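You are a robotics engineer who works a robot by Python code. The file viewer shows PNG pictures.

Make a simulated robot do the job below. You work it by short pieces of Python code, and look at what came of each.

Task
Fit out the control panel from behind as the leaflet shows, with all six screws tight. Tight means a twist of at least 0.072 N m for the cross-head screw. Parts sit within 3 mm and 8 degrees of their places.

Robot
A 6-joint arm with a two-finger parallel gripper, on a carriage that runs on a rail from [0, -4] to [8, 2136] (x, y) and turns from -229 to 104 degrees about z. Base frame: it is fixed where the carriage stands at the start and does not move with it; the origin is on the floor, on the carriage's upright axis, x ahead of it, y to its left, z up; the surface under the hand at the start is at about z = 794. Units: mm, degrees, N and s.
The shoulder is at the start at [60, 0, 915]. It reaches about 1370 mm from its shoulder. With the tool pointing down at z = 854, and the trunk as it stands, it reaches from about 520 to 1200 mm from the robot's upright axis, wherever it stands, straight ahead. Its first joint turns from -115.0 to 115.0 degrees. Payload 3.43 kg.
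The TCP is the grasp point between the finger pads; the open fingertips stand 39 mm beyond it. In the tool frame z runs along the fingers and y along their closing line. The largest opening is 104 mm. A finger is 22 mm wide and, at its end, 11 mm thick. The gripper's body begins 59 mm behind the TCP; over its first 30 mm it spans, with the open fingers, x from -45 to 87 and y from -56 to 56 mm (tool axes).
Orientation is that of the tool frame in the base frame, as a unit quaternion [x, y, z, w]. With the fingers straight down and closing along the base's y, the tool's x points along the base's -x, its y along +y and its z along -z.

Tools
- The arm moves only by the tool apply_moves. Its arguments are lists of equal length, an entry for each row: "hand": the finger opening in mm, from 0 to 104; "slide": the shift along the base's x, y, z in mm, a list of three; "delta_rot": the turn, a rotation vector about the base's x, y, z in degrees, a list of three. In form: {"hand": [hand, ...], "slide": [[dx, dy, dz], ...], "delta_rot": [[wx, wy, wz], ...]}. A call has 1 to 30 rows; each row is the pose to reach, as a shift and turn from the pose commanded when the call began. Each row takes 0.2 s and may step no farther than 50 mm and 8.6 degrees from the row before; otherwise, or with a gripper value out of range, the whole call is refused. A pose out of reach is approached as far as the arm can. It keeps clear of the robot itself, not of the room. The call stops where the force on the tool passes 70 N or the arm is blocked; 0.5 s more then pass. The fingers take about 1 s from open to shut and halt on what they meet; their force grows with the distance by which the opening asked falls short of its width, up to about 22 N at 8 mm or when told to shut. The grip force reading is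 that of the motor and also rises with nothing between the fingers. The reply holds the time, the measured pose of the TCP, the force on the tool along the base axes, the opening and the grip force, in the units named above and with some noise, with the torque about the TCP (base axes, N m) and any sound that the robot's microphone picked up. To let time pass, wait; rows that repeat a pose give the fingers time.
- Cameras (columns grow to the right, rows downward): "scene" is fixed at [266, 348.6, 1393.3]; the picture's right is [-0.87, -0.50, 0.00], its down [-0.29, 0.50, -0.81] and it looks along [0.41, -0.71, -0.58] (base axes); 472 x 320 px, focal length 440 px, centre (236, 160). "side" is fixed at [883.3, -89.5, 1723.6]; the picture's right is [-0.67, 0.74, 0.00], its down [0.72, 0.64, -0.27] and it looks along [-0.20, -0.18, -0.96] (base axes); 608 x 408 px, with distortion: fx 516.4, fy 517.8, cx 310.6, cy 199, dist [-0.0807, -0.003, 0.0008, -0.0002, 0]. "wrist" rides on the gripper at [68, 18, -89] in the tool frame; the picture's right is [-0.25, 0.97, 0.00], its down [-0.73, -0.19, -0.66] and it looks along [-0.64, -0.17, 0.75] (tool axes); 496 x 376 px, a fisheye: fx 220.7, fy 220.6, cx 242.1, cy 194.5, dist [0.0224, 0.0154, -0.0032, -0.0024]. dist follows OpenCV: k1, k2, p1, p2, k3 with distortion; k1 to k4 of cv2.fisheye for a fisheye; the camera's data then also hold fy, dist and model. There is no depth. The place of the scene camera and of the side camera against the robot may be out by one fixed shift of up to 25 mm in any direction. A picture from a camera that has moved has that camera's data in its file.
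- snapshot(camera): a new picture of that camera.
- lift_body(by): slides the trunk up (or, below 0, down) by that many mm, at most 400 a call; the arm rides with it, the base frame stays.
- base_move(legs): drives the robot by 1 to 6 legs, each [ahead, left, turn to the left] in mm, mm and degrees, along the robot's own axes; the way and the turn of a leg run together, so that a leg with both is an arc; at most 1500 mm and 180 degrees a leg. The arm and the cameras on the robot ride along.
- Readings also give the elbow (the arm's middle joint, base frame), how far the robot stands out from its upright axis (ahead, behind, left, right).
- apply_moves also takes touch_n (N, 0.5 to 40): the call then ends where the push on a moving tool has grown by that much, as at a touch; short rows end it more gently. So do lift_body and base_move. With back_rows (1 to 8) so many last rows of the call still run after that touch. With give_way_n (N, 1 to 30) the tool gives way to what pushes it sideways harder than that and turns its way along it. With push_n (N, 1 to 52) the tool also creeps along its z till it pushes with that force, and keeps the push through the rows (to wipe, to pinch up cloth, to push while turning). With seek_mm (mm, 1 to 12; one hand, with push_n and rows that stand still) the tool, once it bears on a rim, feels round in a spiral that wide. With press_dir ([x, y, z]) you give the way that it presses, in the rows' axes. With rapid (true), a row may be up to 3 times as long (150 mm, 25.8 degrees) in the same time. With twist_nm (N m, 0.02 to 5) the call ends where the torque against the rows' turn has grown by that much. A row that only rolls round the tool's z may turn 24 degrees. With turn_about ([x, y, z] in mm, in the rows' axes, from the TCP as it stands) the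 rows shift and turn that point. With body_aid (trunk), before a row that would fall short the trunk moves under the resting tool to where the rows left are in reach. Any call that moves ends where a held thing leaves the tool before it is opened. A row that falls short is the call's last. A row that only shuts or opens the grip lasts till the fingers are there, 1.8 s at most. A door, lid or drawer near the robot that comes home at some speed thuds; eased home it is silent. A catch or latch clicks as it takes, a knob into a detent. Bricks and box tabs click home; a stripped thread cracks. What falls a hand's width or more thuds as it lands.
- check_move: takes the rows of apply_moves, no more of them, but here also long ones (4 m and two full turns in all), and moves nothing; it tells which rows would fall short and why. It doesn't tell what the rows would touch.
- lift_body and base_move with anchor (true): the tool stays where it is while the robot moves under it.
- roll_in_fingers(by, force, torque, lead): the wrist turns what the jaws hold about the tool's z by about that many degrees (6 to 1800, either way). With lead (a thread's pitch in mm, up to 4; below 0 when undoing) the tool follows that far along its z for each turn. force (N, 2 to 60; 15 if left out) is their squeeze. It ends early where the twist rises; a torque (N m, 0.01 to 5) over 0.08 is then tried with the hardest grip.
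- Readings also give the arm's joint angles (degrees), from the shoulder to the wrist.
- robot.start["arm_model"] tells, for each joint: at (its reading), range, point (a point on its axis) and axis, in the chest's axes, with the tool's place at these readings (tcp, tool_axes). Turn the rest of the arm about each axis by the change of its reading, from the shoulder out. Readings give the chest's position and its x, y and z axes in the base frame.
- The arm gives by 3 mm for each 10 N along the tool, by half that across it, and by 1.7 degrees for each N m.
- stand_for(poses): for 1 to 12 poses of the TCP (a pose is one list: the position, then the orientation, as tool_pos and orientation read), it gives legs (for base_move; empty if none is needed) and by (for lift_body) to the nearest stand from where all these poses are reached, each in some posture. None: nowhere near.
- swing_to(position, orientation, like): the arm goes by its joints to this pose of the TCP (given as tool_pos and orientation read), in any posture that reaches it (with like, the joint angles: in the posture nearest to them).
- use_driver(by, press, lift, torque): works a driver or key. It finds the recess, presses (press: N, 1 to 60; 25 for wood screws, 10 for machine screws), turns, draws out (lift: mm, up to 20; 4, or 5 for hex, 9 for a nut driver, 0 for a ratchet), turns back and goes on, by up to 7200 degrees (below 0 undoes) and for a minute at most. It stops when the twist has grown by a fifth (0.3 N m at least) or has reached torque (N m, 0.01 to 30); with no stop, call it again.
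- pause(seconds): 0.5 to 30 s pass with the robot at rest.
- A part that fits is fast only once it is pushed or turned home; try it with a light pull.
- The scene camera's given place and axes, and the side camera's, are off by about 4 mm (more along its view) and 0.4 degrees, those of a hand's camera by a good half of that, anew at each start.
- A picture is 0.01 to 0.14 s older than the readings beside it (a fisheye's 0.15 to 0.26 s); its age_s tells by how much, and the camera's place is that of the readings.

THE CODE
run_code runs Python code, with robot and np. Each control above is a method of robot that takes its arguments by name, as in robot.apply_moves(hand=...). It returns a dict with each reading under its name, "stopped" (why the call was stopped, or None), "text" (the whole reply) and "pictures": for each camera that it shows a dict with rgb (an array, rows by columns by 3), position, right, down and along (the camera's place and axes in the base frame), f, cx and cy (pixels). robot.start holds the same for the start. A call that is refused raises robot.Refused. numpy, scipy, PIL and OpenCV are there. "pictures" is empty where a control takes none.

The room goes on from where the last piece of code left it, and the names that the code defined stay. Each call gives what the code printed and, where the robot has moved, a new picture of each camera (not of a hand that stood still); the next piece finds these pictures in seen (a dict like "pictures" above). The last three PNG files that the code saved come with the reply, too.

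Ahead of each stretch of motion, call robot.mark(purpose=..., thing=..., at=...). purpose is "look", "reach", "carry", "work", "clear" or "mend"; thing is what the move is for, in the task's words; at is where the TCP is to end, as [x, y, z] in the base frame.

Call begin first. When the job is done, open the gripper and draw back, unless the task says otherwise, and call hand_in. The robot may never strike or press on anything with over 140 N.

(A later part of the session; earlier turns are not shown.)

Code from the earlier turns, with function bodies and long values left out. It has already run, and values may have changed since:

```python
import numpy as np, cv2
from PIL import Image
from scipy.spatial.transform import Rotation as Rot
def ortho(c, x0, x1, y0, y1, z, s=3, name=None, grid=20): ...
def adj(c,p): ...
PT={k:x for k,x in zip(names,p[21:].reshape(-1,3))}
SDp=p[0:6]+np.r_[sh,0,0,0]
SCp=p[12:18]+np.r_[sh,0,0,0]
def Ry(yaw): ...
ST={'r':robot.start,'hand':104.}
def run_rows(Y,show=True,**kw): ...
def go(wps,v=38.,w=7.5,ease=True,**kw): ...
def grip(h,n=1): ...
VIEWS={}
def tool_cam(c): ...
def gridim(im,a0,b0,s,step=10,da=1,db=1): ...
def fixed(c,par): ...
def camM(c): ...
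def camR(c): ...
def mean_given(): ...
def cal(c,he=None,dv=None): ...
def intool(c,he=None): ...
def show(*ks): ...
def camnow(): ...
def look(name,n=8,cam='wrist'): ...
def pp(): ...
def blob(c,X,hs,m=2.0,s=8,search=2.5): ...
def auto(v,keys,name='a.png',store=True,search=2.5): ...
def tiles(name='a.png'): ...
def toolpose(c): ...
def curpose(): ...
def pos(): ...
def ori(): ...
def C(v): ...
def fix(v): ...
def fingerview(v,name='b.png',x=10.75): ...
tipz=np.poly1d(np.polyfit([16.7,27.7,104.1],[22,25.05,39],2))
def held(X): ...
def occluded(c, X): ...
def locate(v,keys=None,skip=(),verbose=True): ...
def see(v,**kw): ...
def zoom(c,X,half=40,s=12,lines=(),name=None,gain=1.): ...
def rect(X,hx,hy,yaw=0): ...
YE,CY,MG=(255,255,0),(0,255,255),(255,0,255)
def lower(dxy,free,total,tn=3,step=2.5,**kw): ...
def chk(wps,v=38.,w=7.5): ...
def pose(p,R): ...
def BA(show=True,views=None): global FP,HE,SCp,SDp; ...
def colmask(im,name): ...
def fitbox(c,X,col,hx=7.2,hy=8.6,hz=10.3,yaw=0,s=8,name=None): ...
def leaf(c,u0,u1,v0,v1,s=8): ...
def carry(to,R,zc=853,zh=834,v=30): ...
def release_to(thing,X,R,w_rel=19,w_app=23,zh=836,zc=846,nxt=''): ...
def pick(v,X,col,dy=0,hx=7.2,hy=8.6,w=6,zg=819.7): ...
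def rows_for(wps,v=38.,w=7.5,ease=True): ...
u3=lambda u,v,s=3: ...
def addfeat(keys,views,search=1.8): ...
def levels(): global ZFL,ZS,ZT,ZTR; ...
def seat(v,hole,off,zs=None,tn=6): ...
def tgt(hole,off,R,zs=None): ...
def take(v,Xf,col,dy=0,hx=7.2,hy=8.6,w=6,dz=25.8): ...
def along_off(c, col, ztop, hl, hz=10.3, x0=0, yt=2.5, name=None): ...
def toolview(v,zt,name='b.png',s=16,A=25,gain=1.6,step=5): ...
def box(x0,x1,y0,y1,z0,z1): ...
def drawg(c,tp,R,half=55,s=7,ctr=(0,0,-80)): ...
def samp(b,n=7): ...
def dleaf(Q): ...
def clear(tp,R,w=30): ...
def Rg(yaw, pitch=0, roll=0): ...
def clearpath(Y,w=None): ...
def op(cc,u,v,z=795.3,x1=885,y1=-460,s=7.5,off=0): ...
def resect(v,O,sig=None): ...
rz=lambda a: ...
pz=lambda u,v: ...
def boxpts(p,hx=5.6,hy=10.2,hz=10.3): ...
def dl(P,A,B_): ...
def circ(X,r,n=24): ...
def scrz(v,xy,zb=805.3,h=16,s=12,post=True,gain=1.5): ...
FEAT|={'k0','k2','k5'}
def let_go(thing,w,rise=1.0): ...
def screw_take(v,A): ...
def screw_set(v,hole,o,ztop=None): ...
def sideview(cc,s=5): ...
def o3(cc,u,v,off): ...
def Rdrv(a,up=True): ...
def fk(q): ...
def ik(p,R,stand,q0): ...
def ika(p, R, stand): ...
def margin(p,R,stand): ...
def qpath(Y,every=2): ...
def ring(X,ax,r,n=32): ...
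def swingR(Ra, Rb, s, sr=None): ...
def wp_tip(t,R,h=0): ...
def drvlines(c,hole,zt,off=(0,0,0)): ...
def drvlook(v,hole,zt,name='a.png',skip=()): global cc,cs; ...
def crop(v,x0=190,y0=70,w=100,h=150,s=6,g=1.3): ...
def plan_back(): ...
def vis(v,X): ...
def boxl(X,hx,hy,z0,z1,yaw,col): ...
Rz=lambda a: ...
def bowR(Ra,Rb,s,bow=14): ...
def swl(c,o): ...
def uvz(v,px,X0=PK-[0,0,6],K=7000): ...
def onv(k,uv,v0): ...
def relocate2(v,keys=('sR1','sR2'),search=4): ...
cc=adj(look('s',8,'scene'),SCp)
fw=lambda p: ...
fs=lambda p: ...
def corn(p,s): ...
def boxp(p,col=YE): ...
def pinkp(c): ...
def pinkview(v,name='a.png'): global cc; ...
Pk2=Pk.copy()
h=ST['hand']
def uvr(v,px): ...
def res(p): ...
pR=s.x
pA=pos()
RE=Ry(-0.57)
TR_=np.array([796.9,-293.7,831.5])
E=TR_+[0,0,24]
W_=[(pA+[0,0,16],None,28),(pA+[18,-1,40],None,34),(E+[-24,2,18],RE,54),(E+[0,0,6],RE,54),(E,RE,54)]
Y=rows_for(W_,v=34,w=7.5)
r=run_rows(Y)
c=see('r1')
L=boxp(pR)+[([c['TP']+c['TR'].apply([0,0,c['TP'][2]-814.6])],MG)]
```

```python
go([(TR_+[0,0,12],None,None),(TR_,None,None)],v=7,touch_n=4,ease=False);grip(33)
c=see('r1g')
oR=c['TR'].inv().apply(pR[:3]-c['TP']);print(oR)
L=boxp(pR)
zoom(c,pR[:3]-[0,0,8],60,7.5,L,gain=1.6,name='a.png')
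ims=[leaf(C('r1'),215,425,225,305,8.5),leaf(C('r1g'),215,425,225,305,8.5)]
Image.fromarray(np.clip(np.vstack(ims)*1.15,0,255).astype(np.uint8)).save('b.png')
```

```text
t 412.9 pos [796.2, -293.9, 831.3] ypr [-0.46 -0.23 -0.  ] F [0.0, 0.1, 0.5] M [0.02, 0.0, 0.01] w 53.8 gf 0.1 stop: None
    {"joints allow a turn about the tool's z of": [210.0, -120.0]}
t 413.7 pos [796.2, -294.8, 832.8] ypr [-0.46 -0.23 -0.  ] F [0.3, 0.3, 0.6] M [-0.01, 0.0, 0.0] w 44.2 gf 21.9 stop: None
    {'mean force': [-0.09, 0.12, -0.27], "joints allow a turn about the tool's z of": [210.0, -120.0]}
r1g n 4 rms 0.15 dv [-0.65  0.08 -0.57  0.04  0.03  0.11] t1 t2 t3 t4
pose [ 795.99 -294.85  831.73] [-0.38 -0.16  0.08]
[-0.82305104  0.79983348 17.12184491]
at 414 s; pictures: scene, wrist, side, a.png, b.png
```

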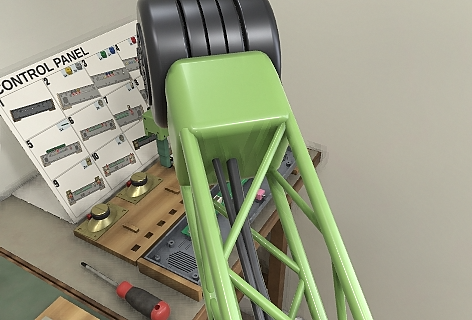

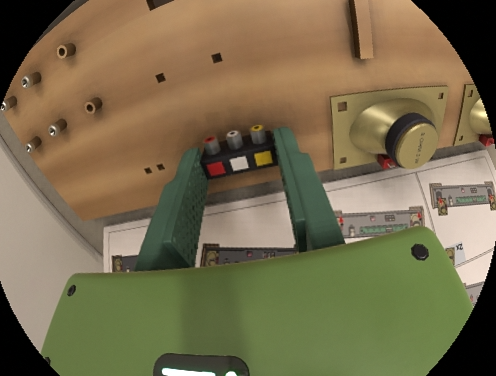

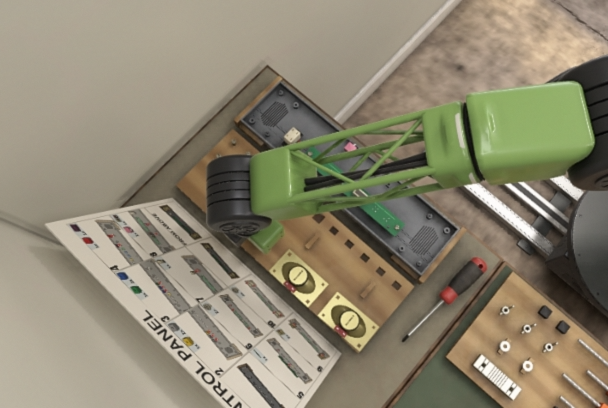

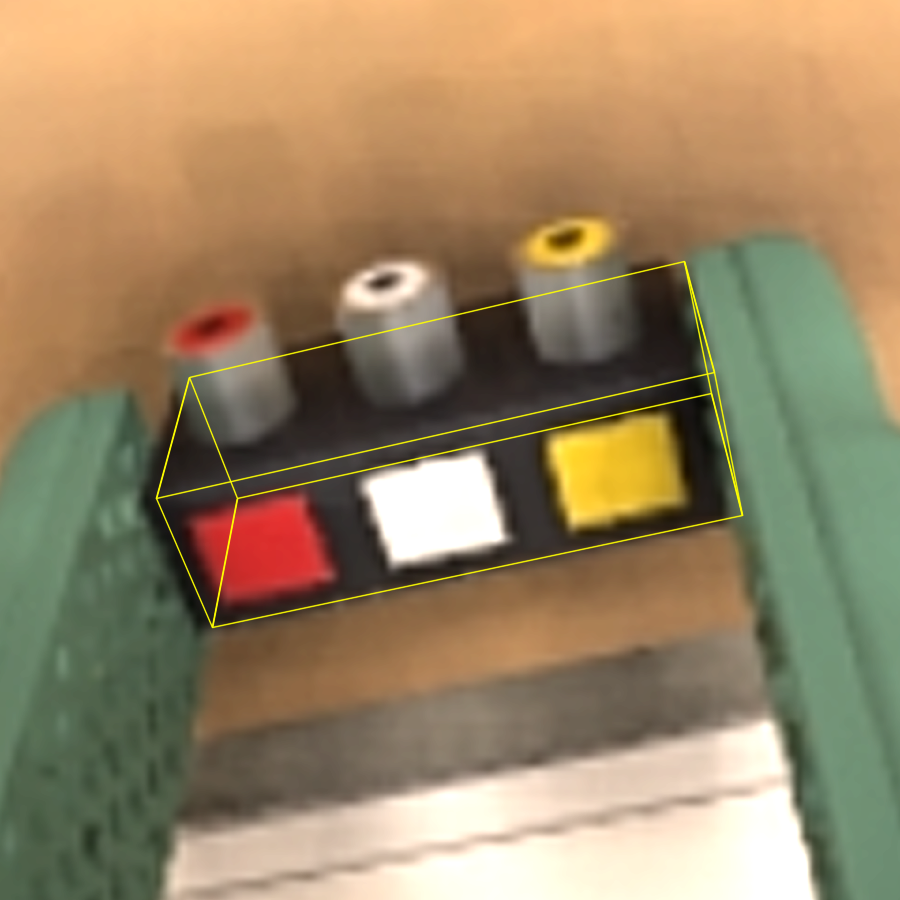

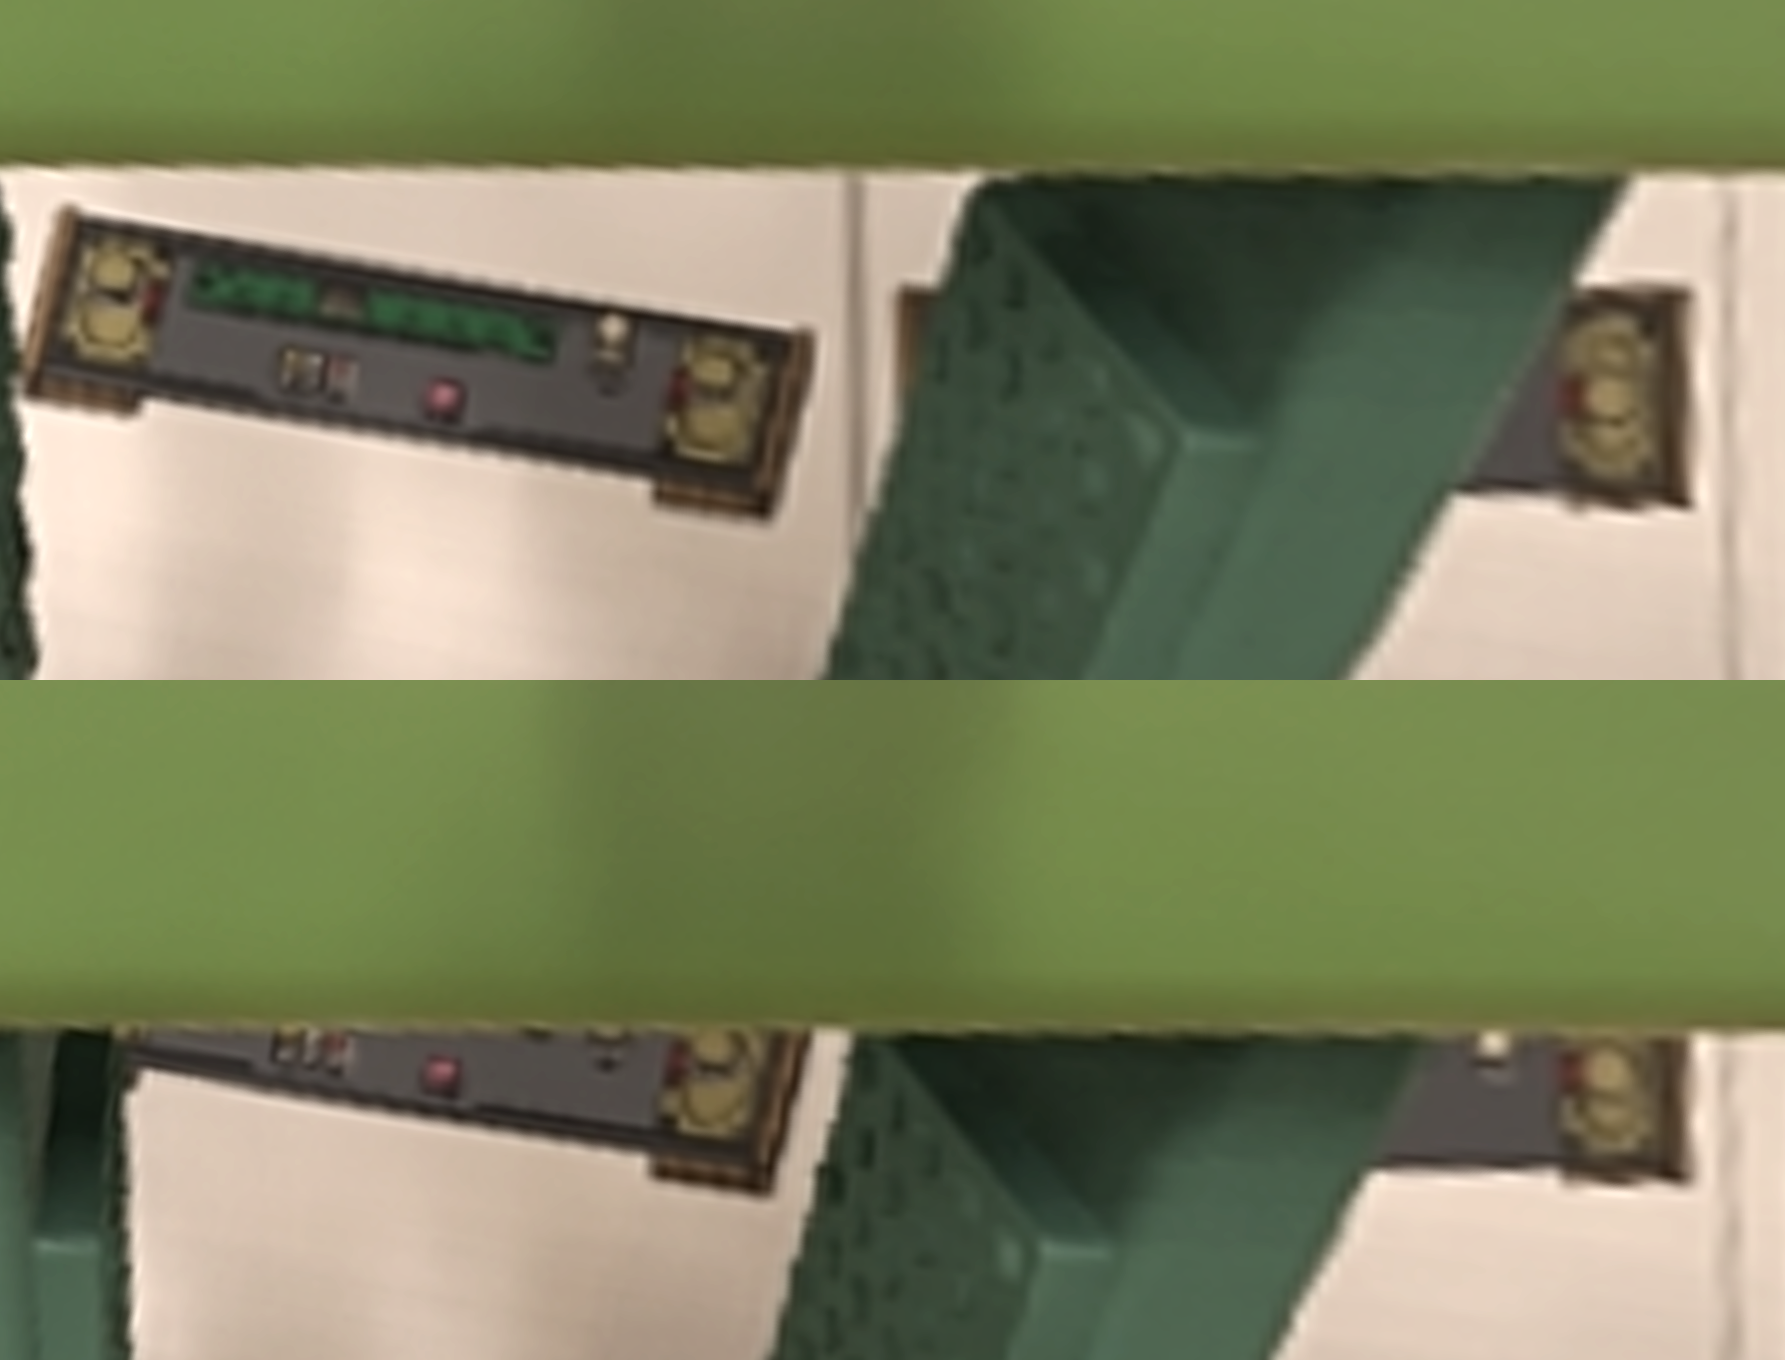

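```python
oR=np.array([-0.82,-0.3,17.1]);RC=(PT['rA']+PT['rB'])/2;RE=Ry(-0.1)
E=np.r_[RC[:2]-RE.apply(oR)[:2],853.5];pA=pos();u=(E-pA)*[1,1,0];u/=np.linalg.norm(u)
robot.mark(purpose='carry',thing='RCA block',at=[float(E[0]),float(E[1]),843.])
W_=[(pA+[0,0,14],None,None),(pA+u*14+[0,0,42],None,None),(np.r_[(E-u*42)[:2],882],RE,None),(np.r_[(E-u*8)[:2],872],RE,None),(E+[0,0,6],RE,None),(E,RE,None)]
Y=rows_for(W_,v=30,w=7.5);qpath(Y);print(np.round(pA+Y[:,:3]))
r=run_rows(Y)
def rcaview(v):
    global cc
    c=see(v,skip=['rA','rB']);cc=adj(look('s',8,'scene'),SCp)
    p=np.r_[c['TP']+c['TR'].apply(oR),(c['TR']*Ry(0.1).inv()).as_euler('xyz',degrees=True),12.9,43.8,19.3];Rp=Rot.from_euler('xyz',p[3:6],degrees=True)
    tips=[p[:3]+Rp.apply([0,y,-p[8]-6]) for y in (16,-16)];print('tips-sockets',np.round(tips[0]-PT['rA'],2),np.round(tips[1]-PT['rB'],2))
    L=boxp(p)+[(rect(t,1.5,1.5),CY) for t in tips]+[(rect(PT[k],1.9,1.9),MG) for k in('rA','rB')];X0=p[:3]-[0,0,14]
    Image.fromarray(np.hstack([zoom(c,X0,55,8,L,gain=1.8),zoom(cc,X0,22,20,L,gain=1.8)])).save('a.png');return c,tips
c,tips=rcaview('r2')
cs=adj(look('s',12,'side'),SDp);im=ortho(cs,770,825,-390,-260,795.3,10,None,10)
for X in ([796.86,-278.03],[796.86,-310.03]): cv2.drawMarker(im,(int((-260-X[1])*10),int((825-X[0])*10)),(0,255,255),cv2.MARKER_CROSS,12,1)
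Image.fromarray(im).save('b.png')
```

```text
min margin [ 18.9  59.4  47.8 163.8  51.1 121.6] max step [0.8 2.4 5.4 0.  3.1 0.8] end [  7.  42.  99.  -0.  39. -50.]
[[ 796. -295.  846.]
 [ 784. -290.  873.]
 [ 767. -282.  876.]
 [ 744. -272.  878.]
 [ 717. -260.  880.]
 [ 688. -247.  881.]
 [ 659. -234.  882.]
 [ 629. -221.  882.]
 [ 602. -209.  882.]
 [ 576. -198.  874.]
 [ 566. -193.  862.]
 [ 566. -193.  856.]
 [ 566. -193.  854.]
 [ 566. -193.  854.]
 [ 566. -193.  854.]]
t 416.8 pos [567.1, -193.3, 853.7] ypr [-0.46  0.12 -0.11] F [-0.3, -0.6, -0.8] M [-0.01, 0.02, -0.02] w 44.2 gf 22.0 stop: None
    {"joints allow a turn about the tool's z of": [220.0, -120.0]}
r2 n 3 rms 0.06 dv [ 0.76  0.16  0.78 -0.02 -0.04  0.02] sL1 sL2 sR2
pose [ 568.   -192.71  854.33] [-0.38  0.1  -0.13]
tips-sockets [2.46 0.3  5.55] [2.28 0.31 5.62]
at 417 s; pictures: scene, wrist, side, a.png, b.png
```

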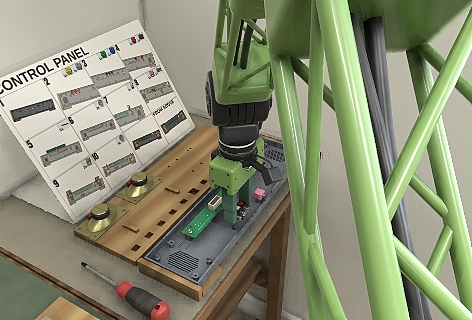

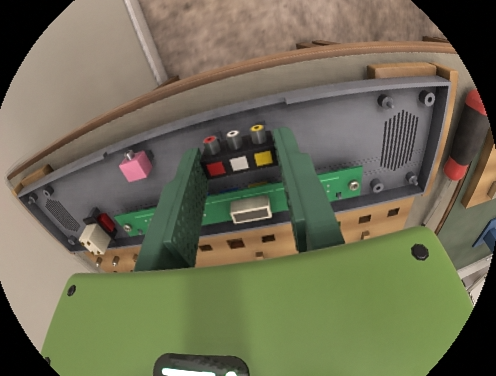

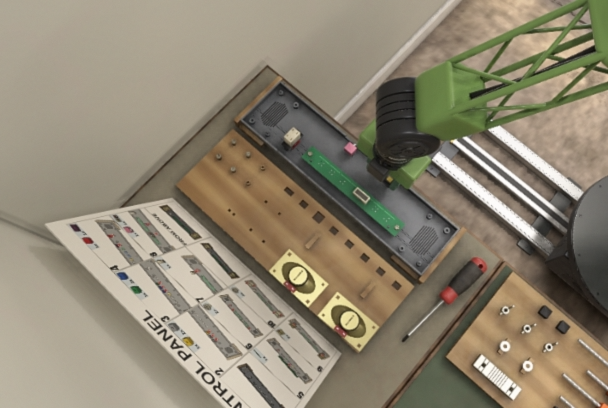

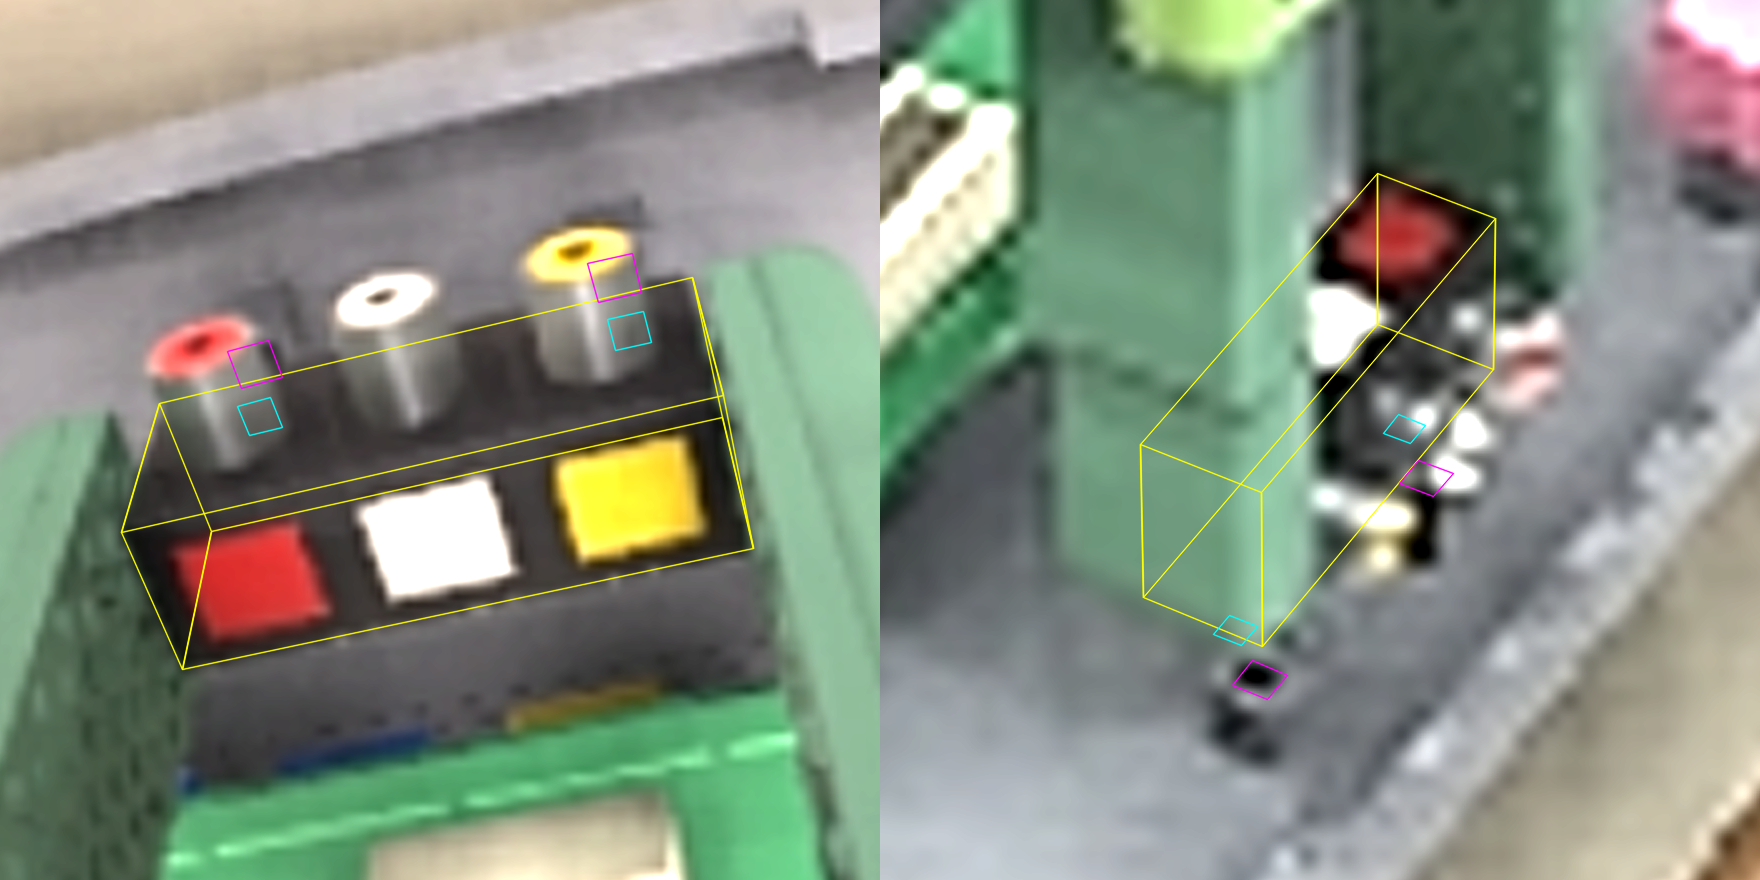

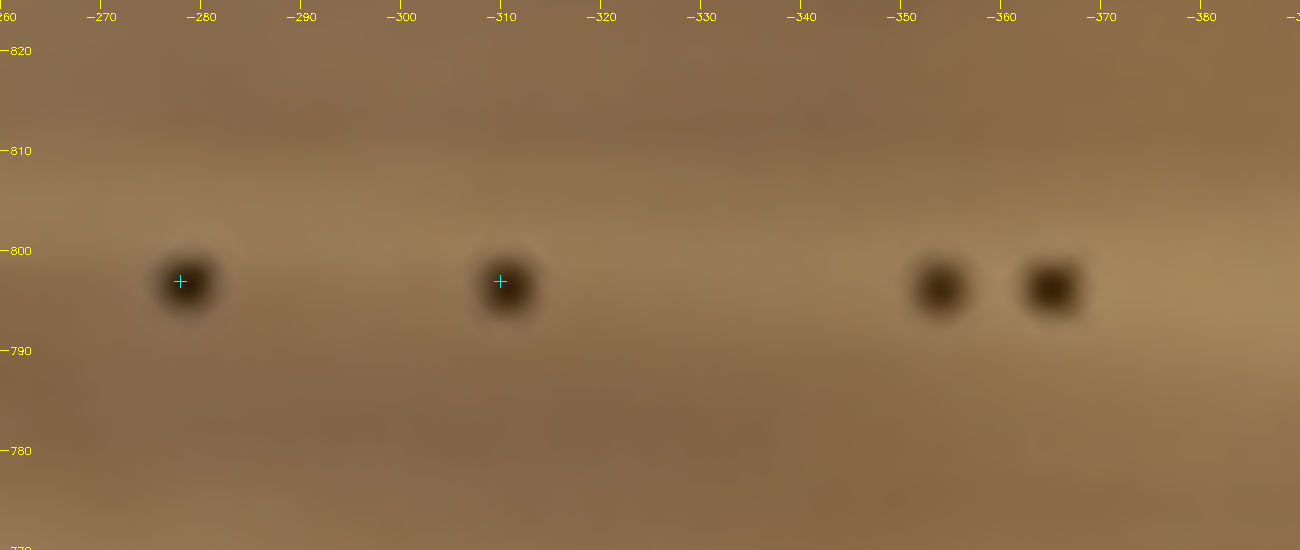

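```python
d=-(tips[0]+tips[1])[:2]/2+RC[:2]
r=lower(d,3,12.5,tn=4,step=1.4)
c,tips=rcaview('r3')
```

```text
t 418.0 pos [565.6, -193.8, 850.1] ypr [-0.34  0.   -0.11] F [1.9, 0.8, 0.0] M [0.01, -0.1, 0.01] w 44.2 gf 22.1 stop: stopped in row 3: the force on the tool changed by as much as was asked; the commanded pose now lies on the row's line, as far along as the tool got
    {"joints allow a turn about the tool's z of": [220.0, -120.0], 'stopped in row 3': "the force on the tool changed by as much as was asked; the commanded pose now lies on the row's line, as far along as the tool got"}
r3 n 3 rms 0.04 dv [-0.09  0.27 -0.26  0.01  0.02  0.06] sL1 sL2 sR2
pose [ 565.67 -193.17  850.04] [-0.26 -0.03 -0.07]
tips-sockets [ 0.19 -0.11  1.27] [ 0.08 -0.1   1.3 ]
at 418 s; pictures: scene, wrist, side, a.png
```

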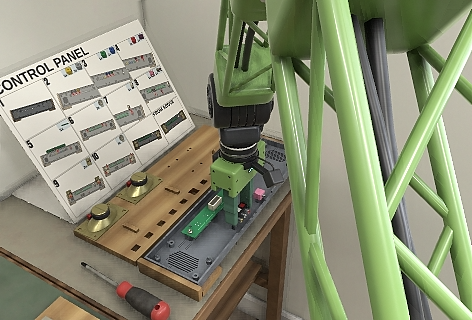

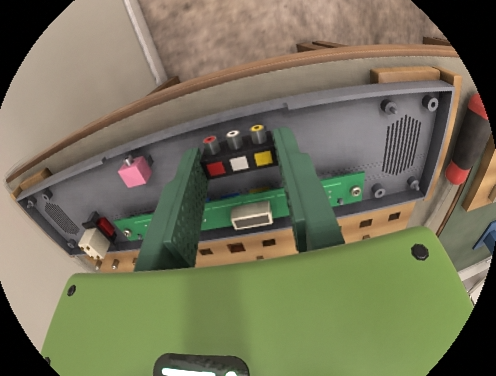

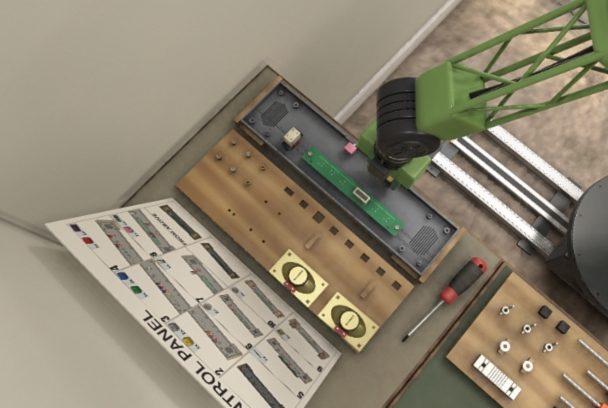

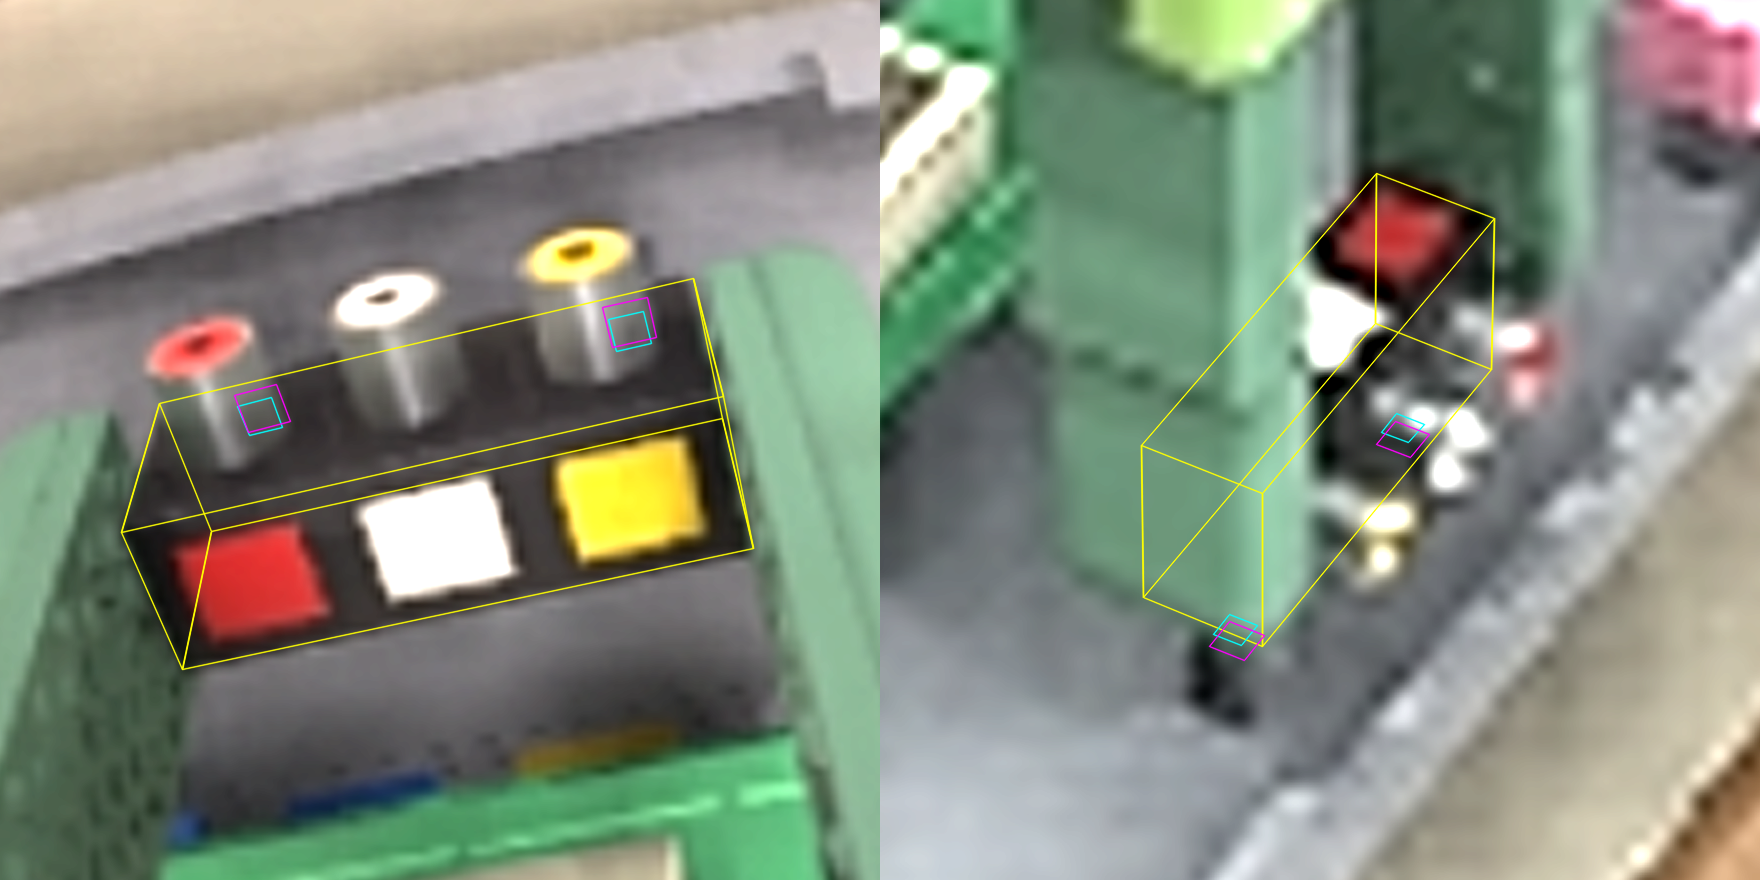

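```python
robot.mark(purpose='work',thing='RCA block',at=[565.6,-193.2,842.8])
r=run_rows([[0,0,0,0,0,0,ST['hand']]]*3,push_n=15,seek_mm=1.5)
c,tips=rcaview('r4')
if 'snap' in str(r.get('heard')):
    h=ST['hand'];f0=r['wrist_force'][2]
    r=run_rows([[0,0,z,0,0,0,h] for z in (1,2,3,3.8,4.6,5.4)],touch_n=float(max(f0,0)+3))
    c,tips=rcaview('r5')
```

```text
t 421.5 pos [565.4, -192.8, 843.0] ypr [-0.11  0.34  0.  ] F [1.0, -0.3, -0.5] M [0.05, -0.03, 0.06] w 44.2 gf 21.7 stop: stopped in row 3: it sank and bears again, or is held from two sides; the commanded pose is now the measured one
    {'mean force': [2.09, 0.64, 6.54], "joints allow a turn about the tool's z of": [220.0, -120.0], 'the tool went since the first touch': [0.4, 0.3, -4.8], 'heard': 'snap', 'stopped in row 3': 'it sank and bears again, or is held from two sides; the commanded pose is now the measured one'}
too few ['sL2', 'sR2']
tips-sockets [-0.09 -0.37 -6.24] [-0.13 -0.36 -6.24]
t 422.6 pos [565.4, -192.8, 843.0] ypr [-0.11  0.34  0.  ] F [-0.5, -0.6, -0.5] M [0.07, 0.02, 0.02] w 44.2 gf 21.6 stop: stopped in row 3: the force on the tool changed by as much as was asked; the commanded pose now lies on the row's line, as far along as the tool got
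    {"joints allow a turn about the tool's z of": [220.0, -120.0], 'stopped in row 3': "the force on the tool changed by as much as was asked; the commanded pose now lies on the row's line, as far along as the tool got"}
too few ['sL2', 'sR2']
tips-sockets [-0.08 -0.36 -6.21] [-0.11 -0.35 -6.21]
at 423 s; pictures: scene, wrist, side, a.png
```

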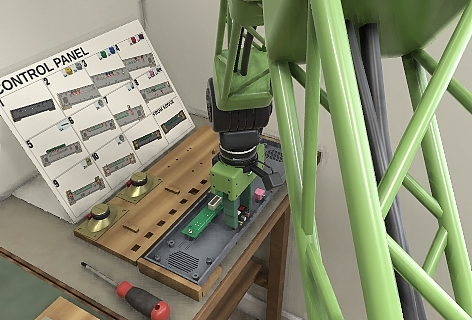

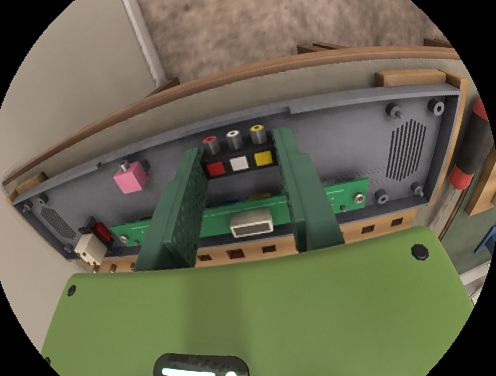

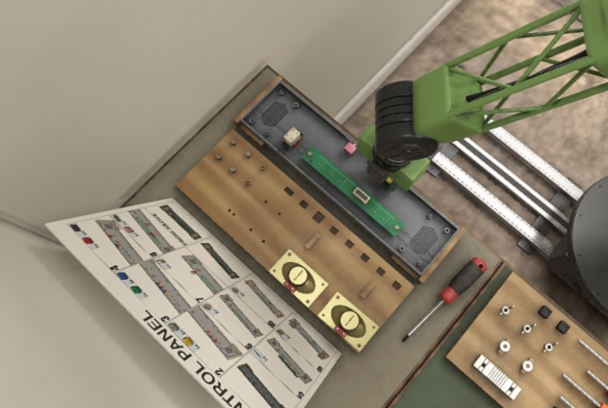

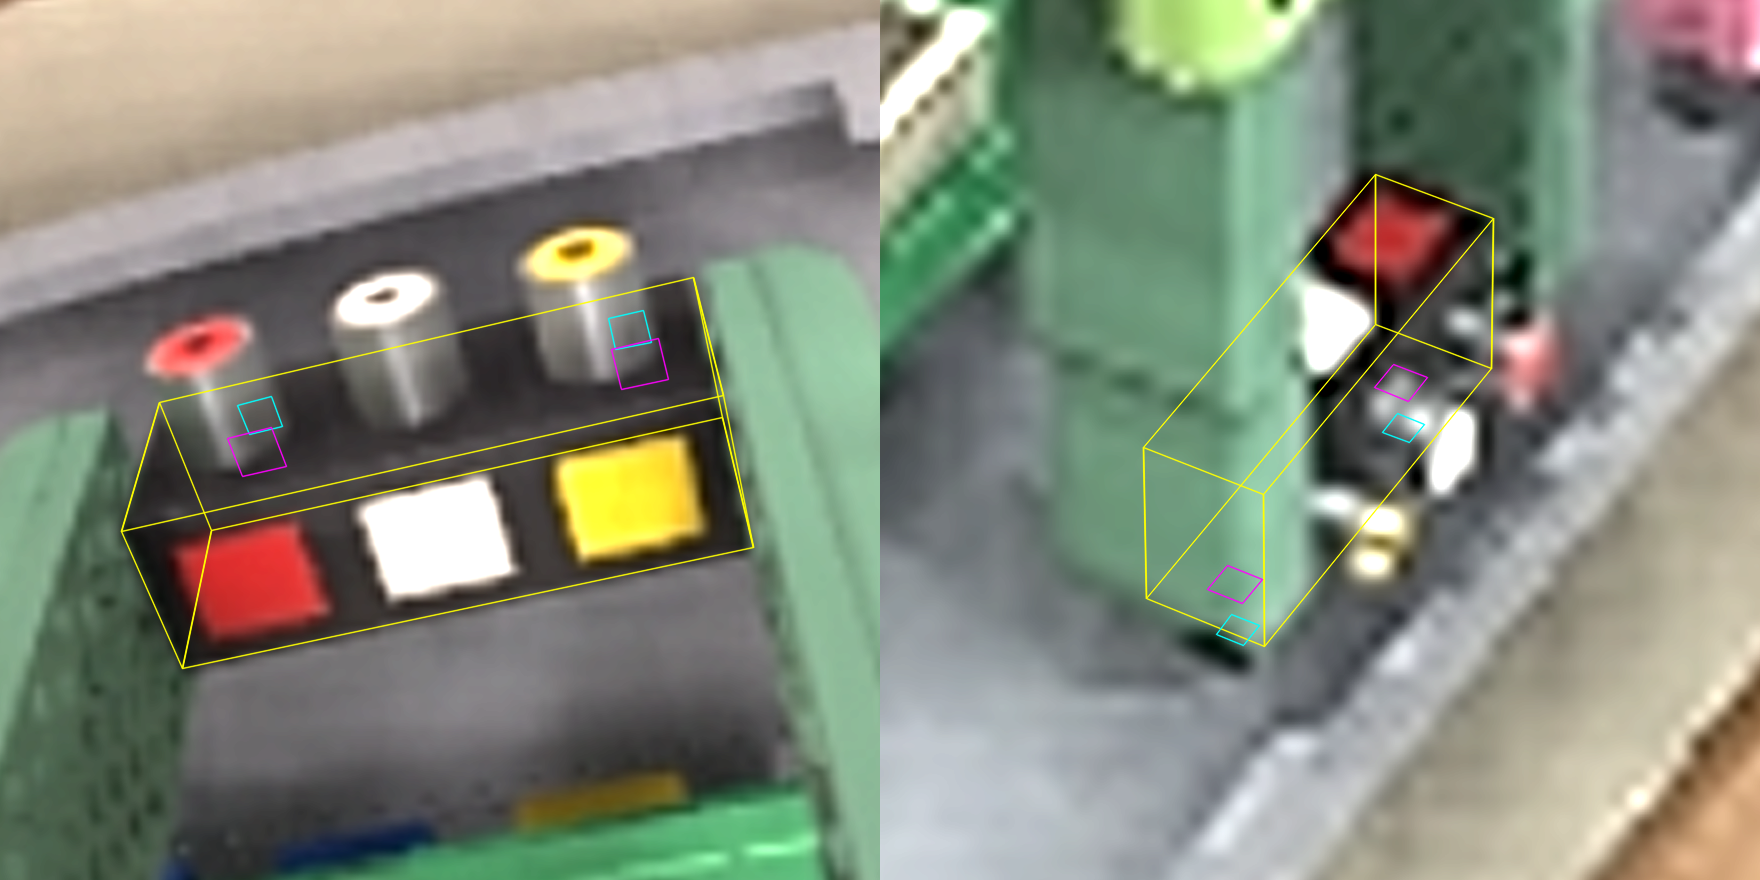

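```python
for k in ('rA','rB'): FEAT.pop(k,None) if isinstance(FEAT,dict) else FEAT.discard(k) if isinstance(FEAT,set) else FEAT.remove(k)
def vis2(v,X): 
    c=C(v);d=X-c['position'];return d@c['along']>0 and vis(v,X)
for X in (np.array([801,-72,810.]),np.array([803,-187,810.])):
    print(sorted((round(np.linalg.norm(C(v)['position']-X)),v,np.round(C(v)['position']-X).tolist()) for v in VIEWS if vis2(v,X))[:10])
XB=np.array([803,-187,808.]);cs=adj(look('s',12,'side'),SDp);cc=adj(look('s',12,'scene'),SCp)
ims=[zoom(C('r1g'),XB,75,6,[],gain=1.3),zoom(C('r1'),XB,75,6,[],gain=1.3)]
Image.fromarray(np.hstack(ims)).save('a.png')
im=ortho(cs,755,845,-245,-15,797.3,7.5,None,10);Image.fromarray(im).save('b.png')
```

```text
[(119, 'v14g', [-44.0, 6.0, 111.0]), (133, 'v14', [-45.0, 8.0, 125.0]), (163, 'v8g', [-123.0, -41.0, 100.0]), (173, 'v8', [-122.0, -43.0, 116.0]), (209, 'v9', [-124.0, -122.0, 115.0]), (229, 's2e', [-197.0, 23.0, 116.0]), (233, 's2cd', [-198.0, 24.0, 121.0]), (235, 's2c', [-197.0, 23.0, 127.0]), (326, 'd1', [-306.0, 97.0, 56.0]), (326, 'd2', [-306.0, 97.0, 56.0])]
[(159, 'r1g', [-73.0, -88.0, 111.0]), (160, 'v9g', [-124.0, -6.0, 101.0]), (163, 'v7g', [-125.0, -37.0, 98.0]), (171, 'v9', [-126.0, -7.0, 115.0]), (175, 'r1', [-71.0, -86.0, 134.0]), (176, 'v7', [-126.0, -40.0, 116.0]), (182, 'v14', [-47.0, 123.0, 125.0]), (213, 'c9', [-160.0, 53.0, 130.0]), (235, 'c3b', [-200.0, -70.0, 102.0]), (241, 'c3', [-200.0, -69.0, 114.0])]
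at 423 s; pictures: a.png, b.png
```

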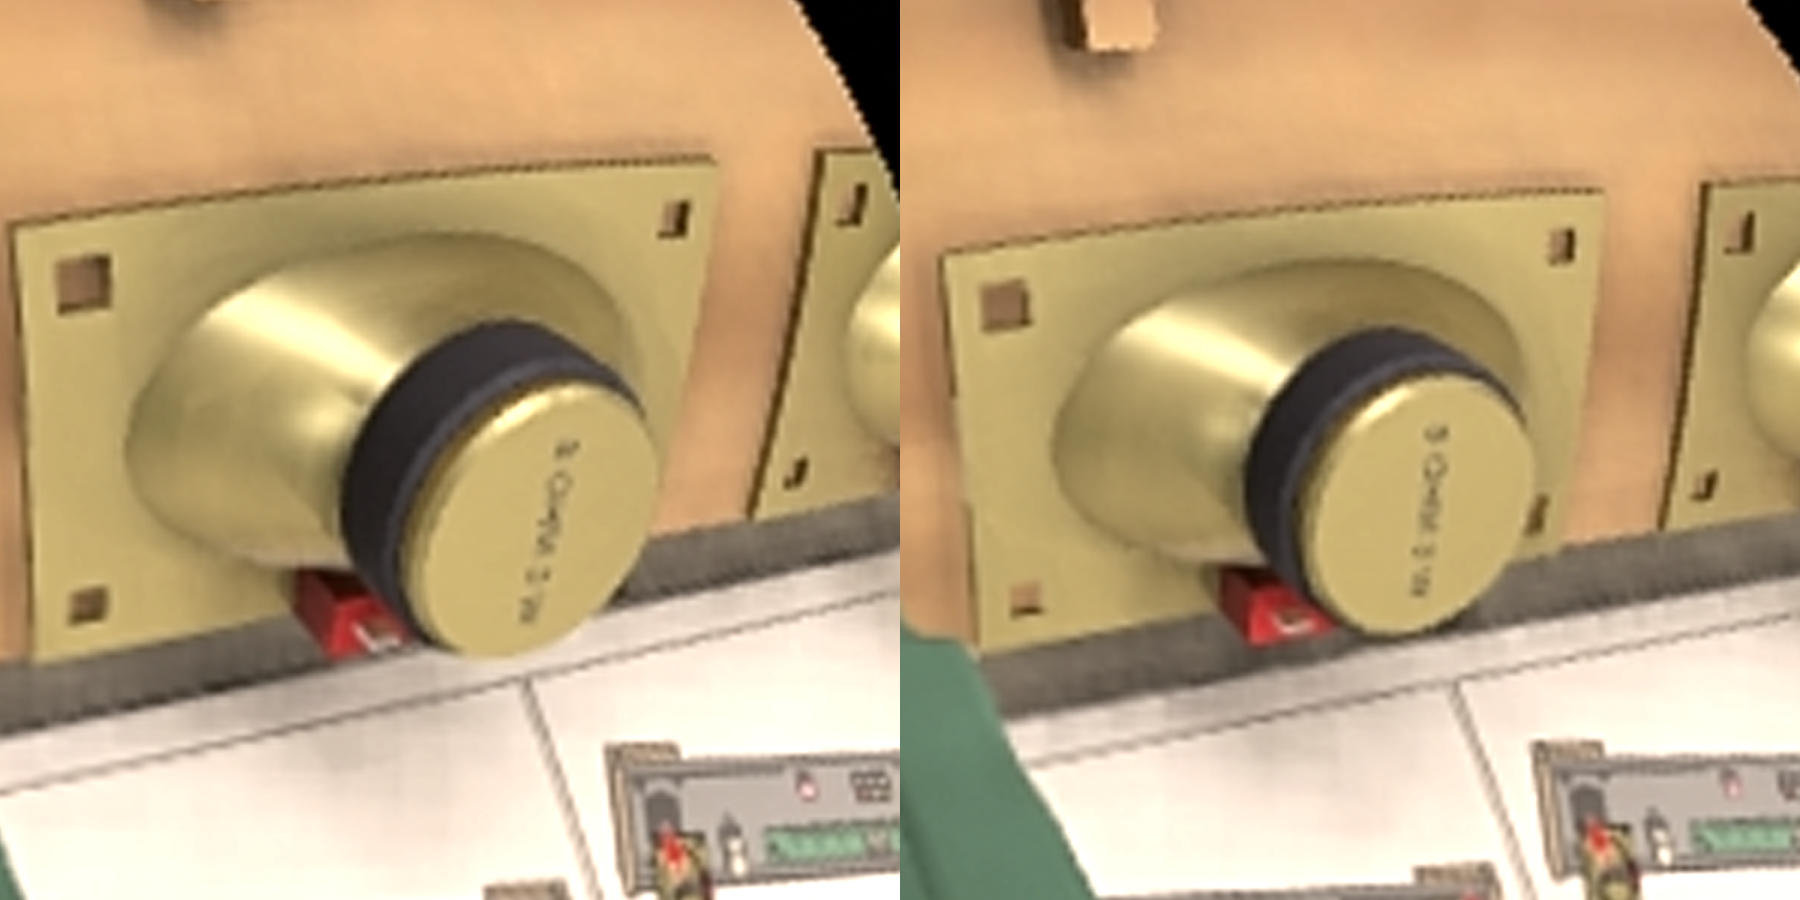

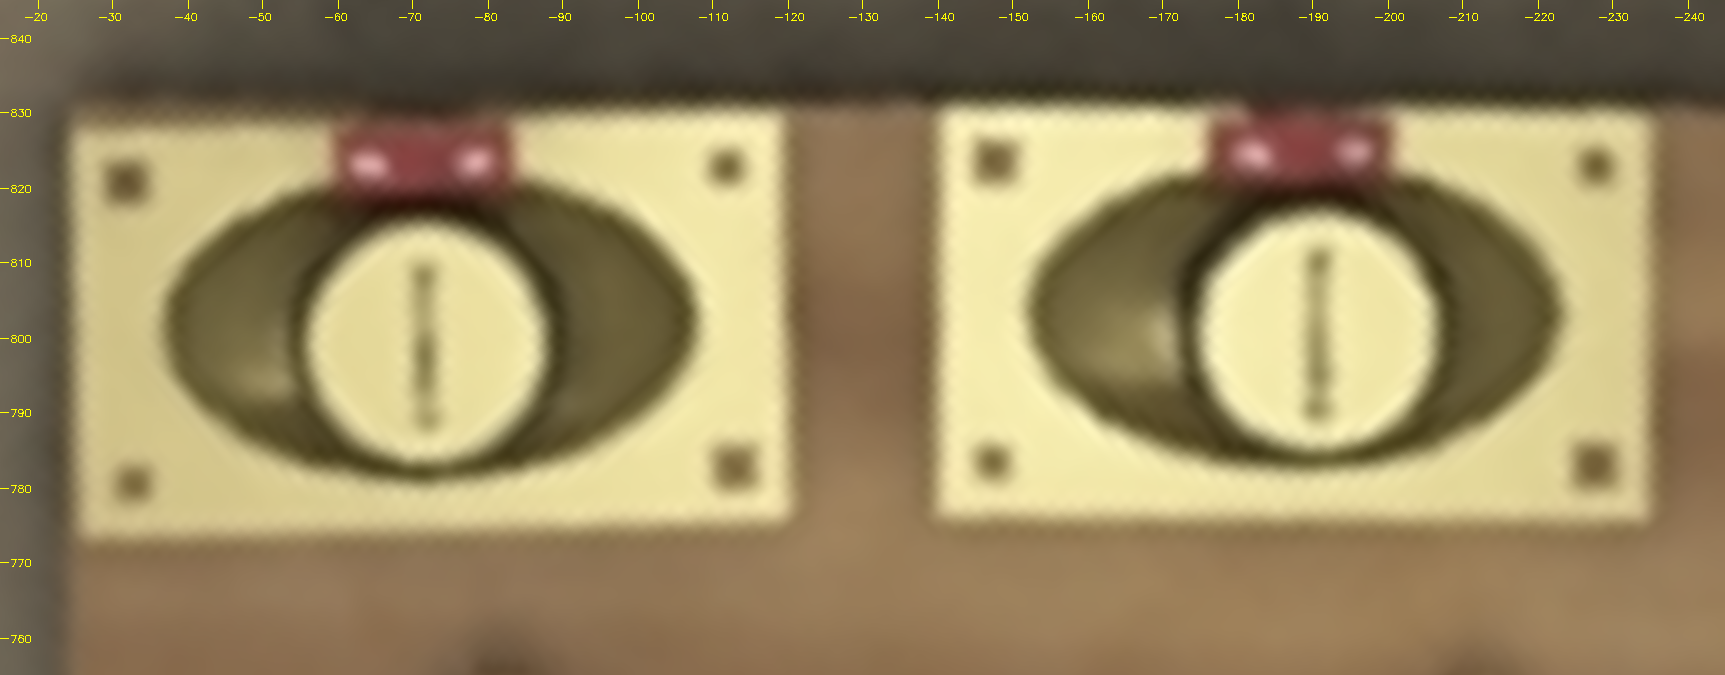

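```python
SA=np.array([801.7,-72.3,797.3,1.5]);SB=np.array([803.2,-187.5,797.3,-0.3])
def spkl(S,R=None,rm=18,z0=16.5,z1=25.5,z2=28.7):
    R=Rz(S[3]) if R is None else R;o=np.array(S[:3]);T=lambda P_:[o+R.apply(q) for q in P_]
    def dense(P_): return [a+(b-a)*t for a,b in zip(P_,P_[1:]+P_[:1]) for t in np.linspace(0,1,8,endpoint=False)]
    L=[(T(dense(rect([0,0,0],27.2,47.3))),YE)]
    for x,y,h in((20.2,40,2.75),(-20.2,-40,2.75),(20.2,-40,2.15),(-20.2,40,2.15)): L.append((T(rect([x,y,0],h,h)),MG))
    L+=[(T(circ([0,0,z0],rm,48)),CY),(T(circ([0,0,z1],rm,48)),CY),(T(circ([0,0,z2],15.3,48)),YE)]
    return L
ims=[zoom(C('r1g'),XB,75,4,spkl(SB),gain=1.3),zoom(C('v9g'),XB,75,4,spkl(SB),gain=1.3),zoom(C('v7g'),XB,75,4,spkl(SB),gain=1.3),
     zoom(C('v14g'),[801,-72,808],100,3,spkl(SA),gain=1.3),zoom(C('v8g'),[801,-72,808],75,4,spkl(SA),gain=1.3),zoom(C('d2'),[801,-72,808],40,7.5,spkl(SA),gain=1.3)]
Image.fromarray(np.vstack([np.hstack(ims[:3]),np.hstack(ims[3:])])).save('a.png')
print({k:np.round(PT[k],2) for k in ('sL1','sL2','sR1','sR2')})
```

```text
{'sL1': array([642.62, -83.61, 806.14]), 'sL2': array([562.8 , -43.44, 806.18]), 'sR1': array([ 640.94, -453.18,  806.56]), 'sR2': array([ 561.45, -412.6 ,  806.58])}
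at 423 s; pictures: a.png
```

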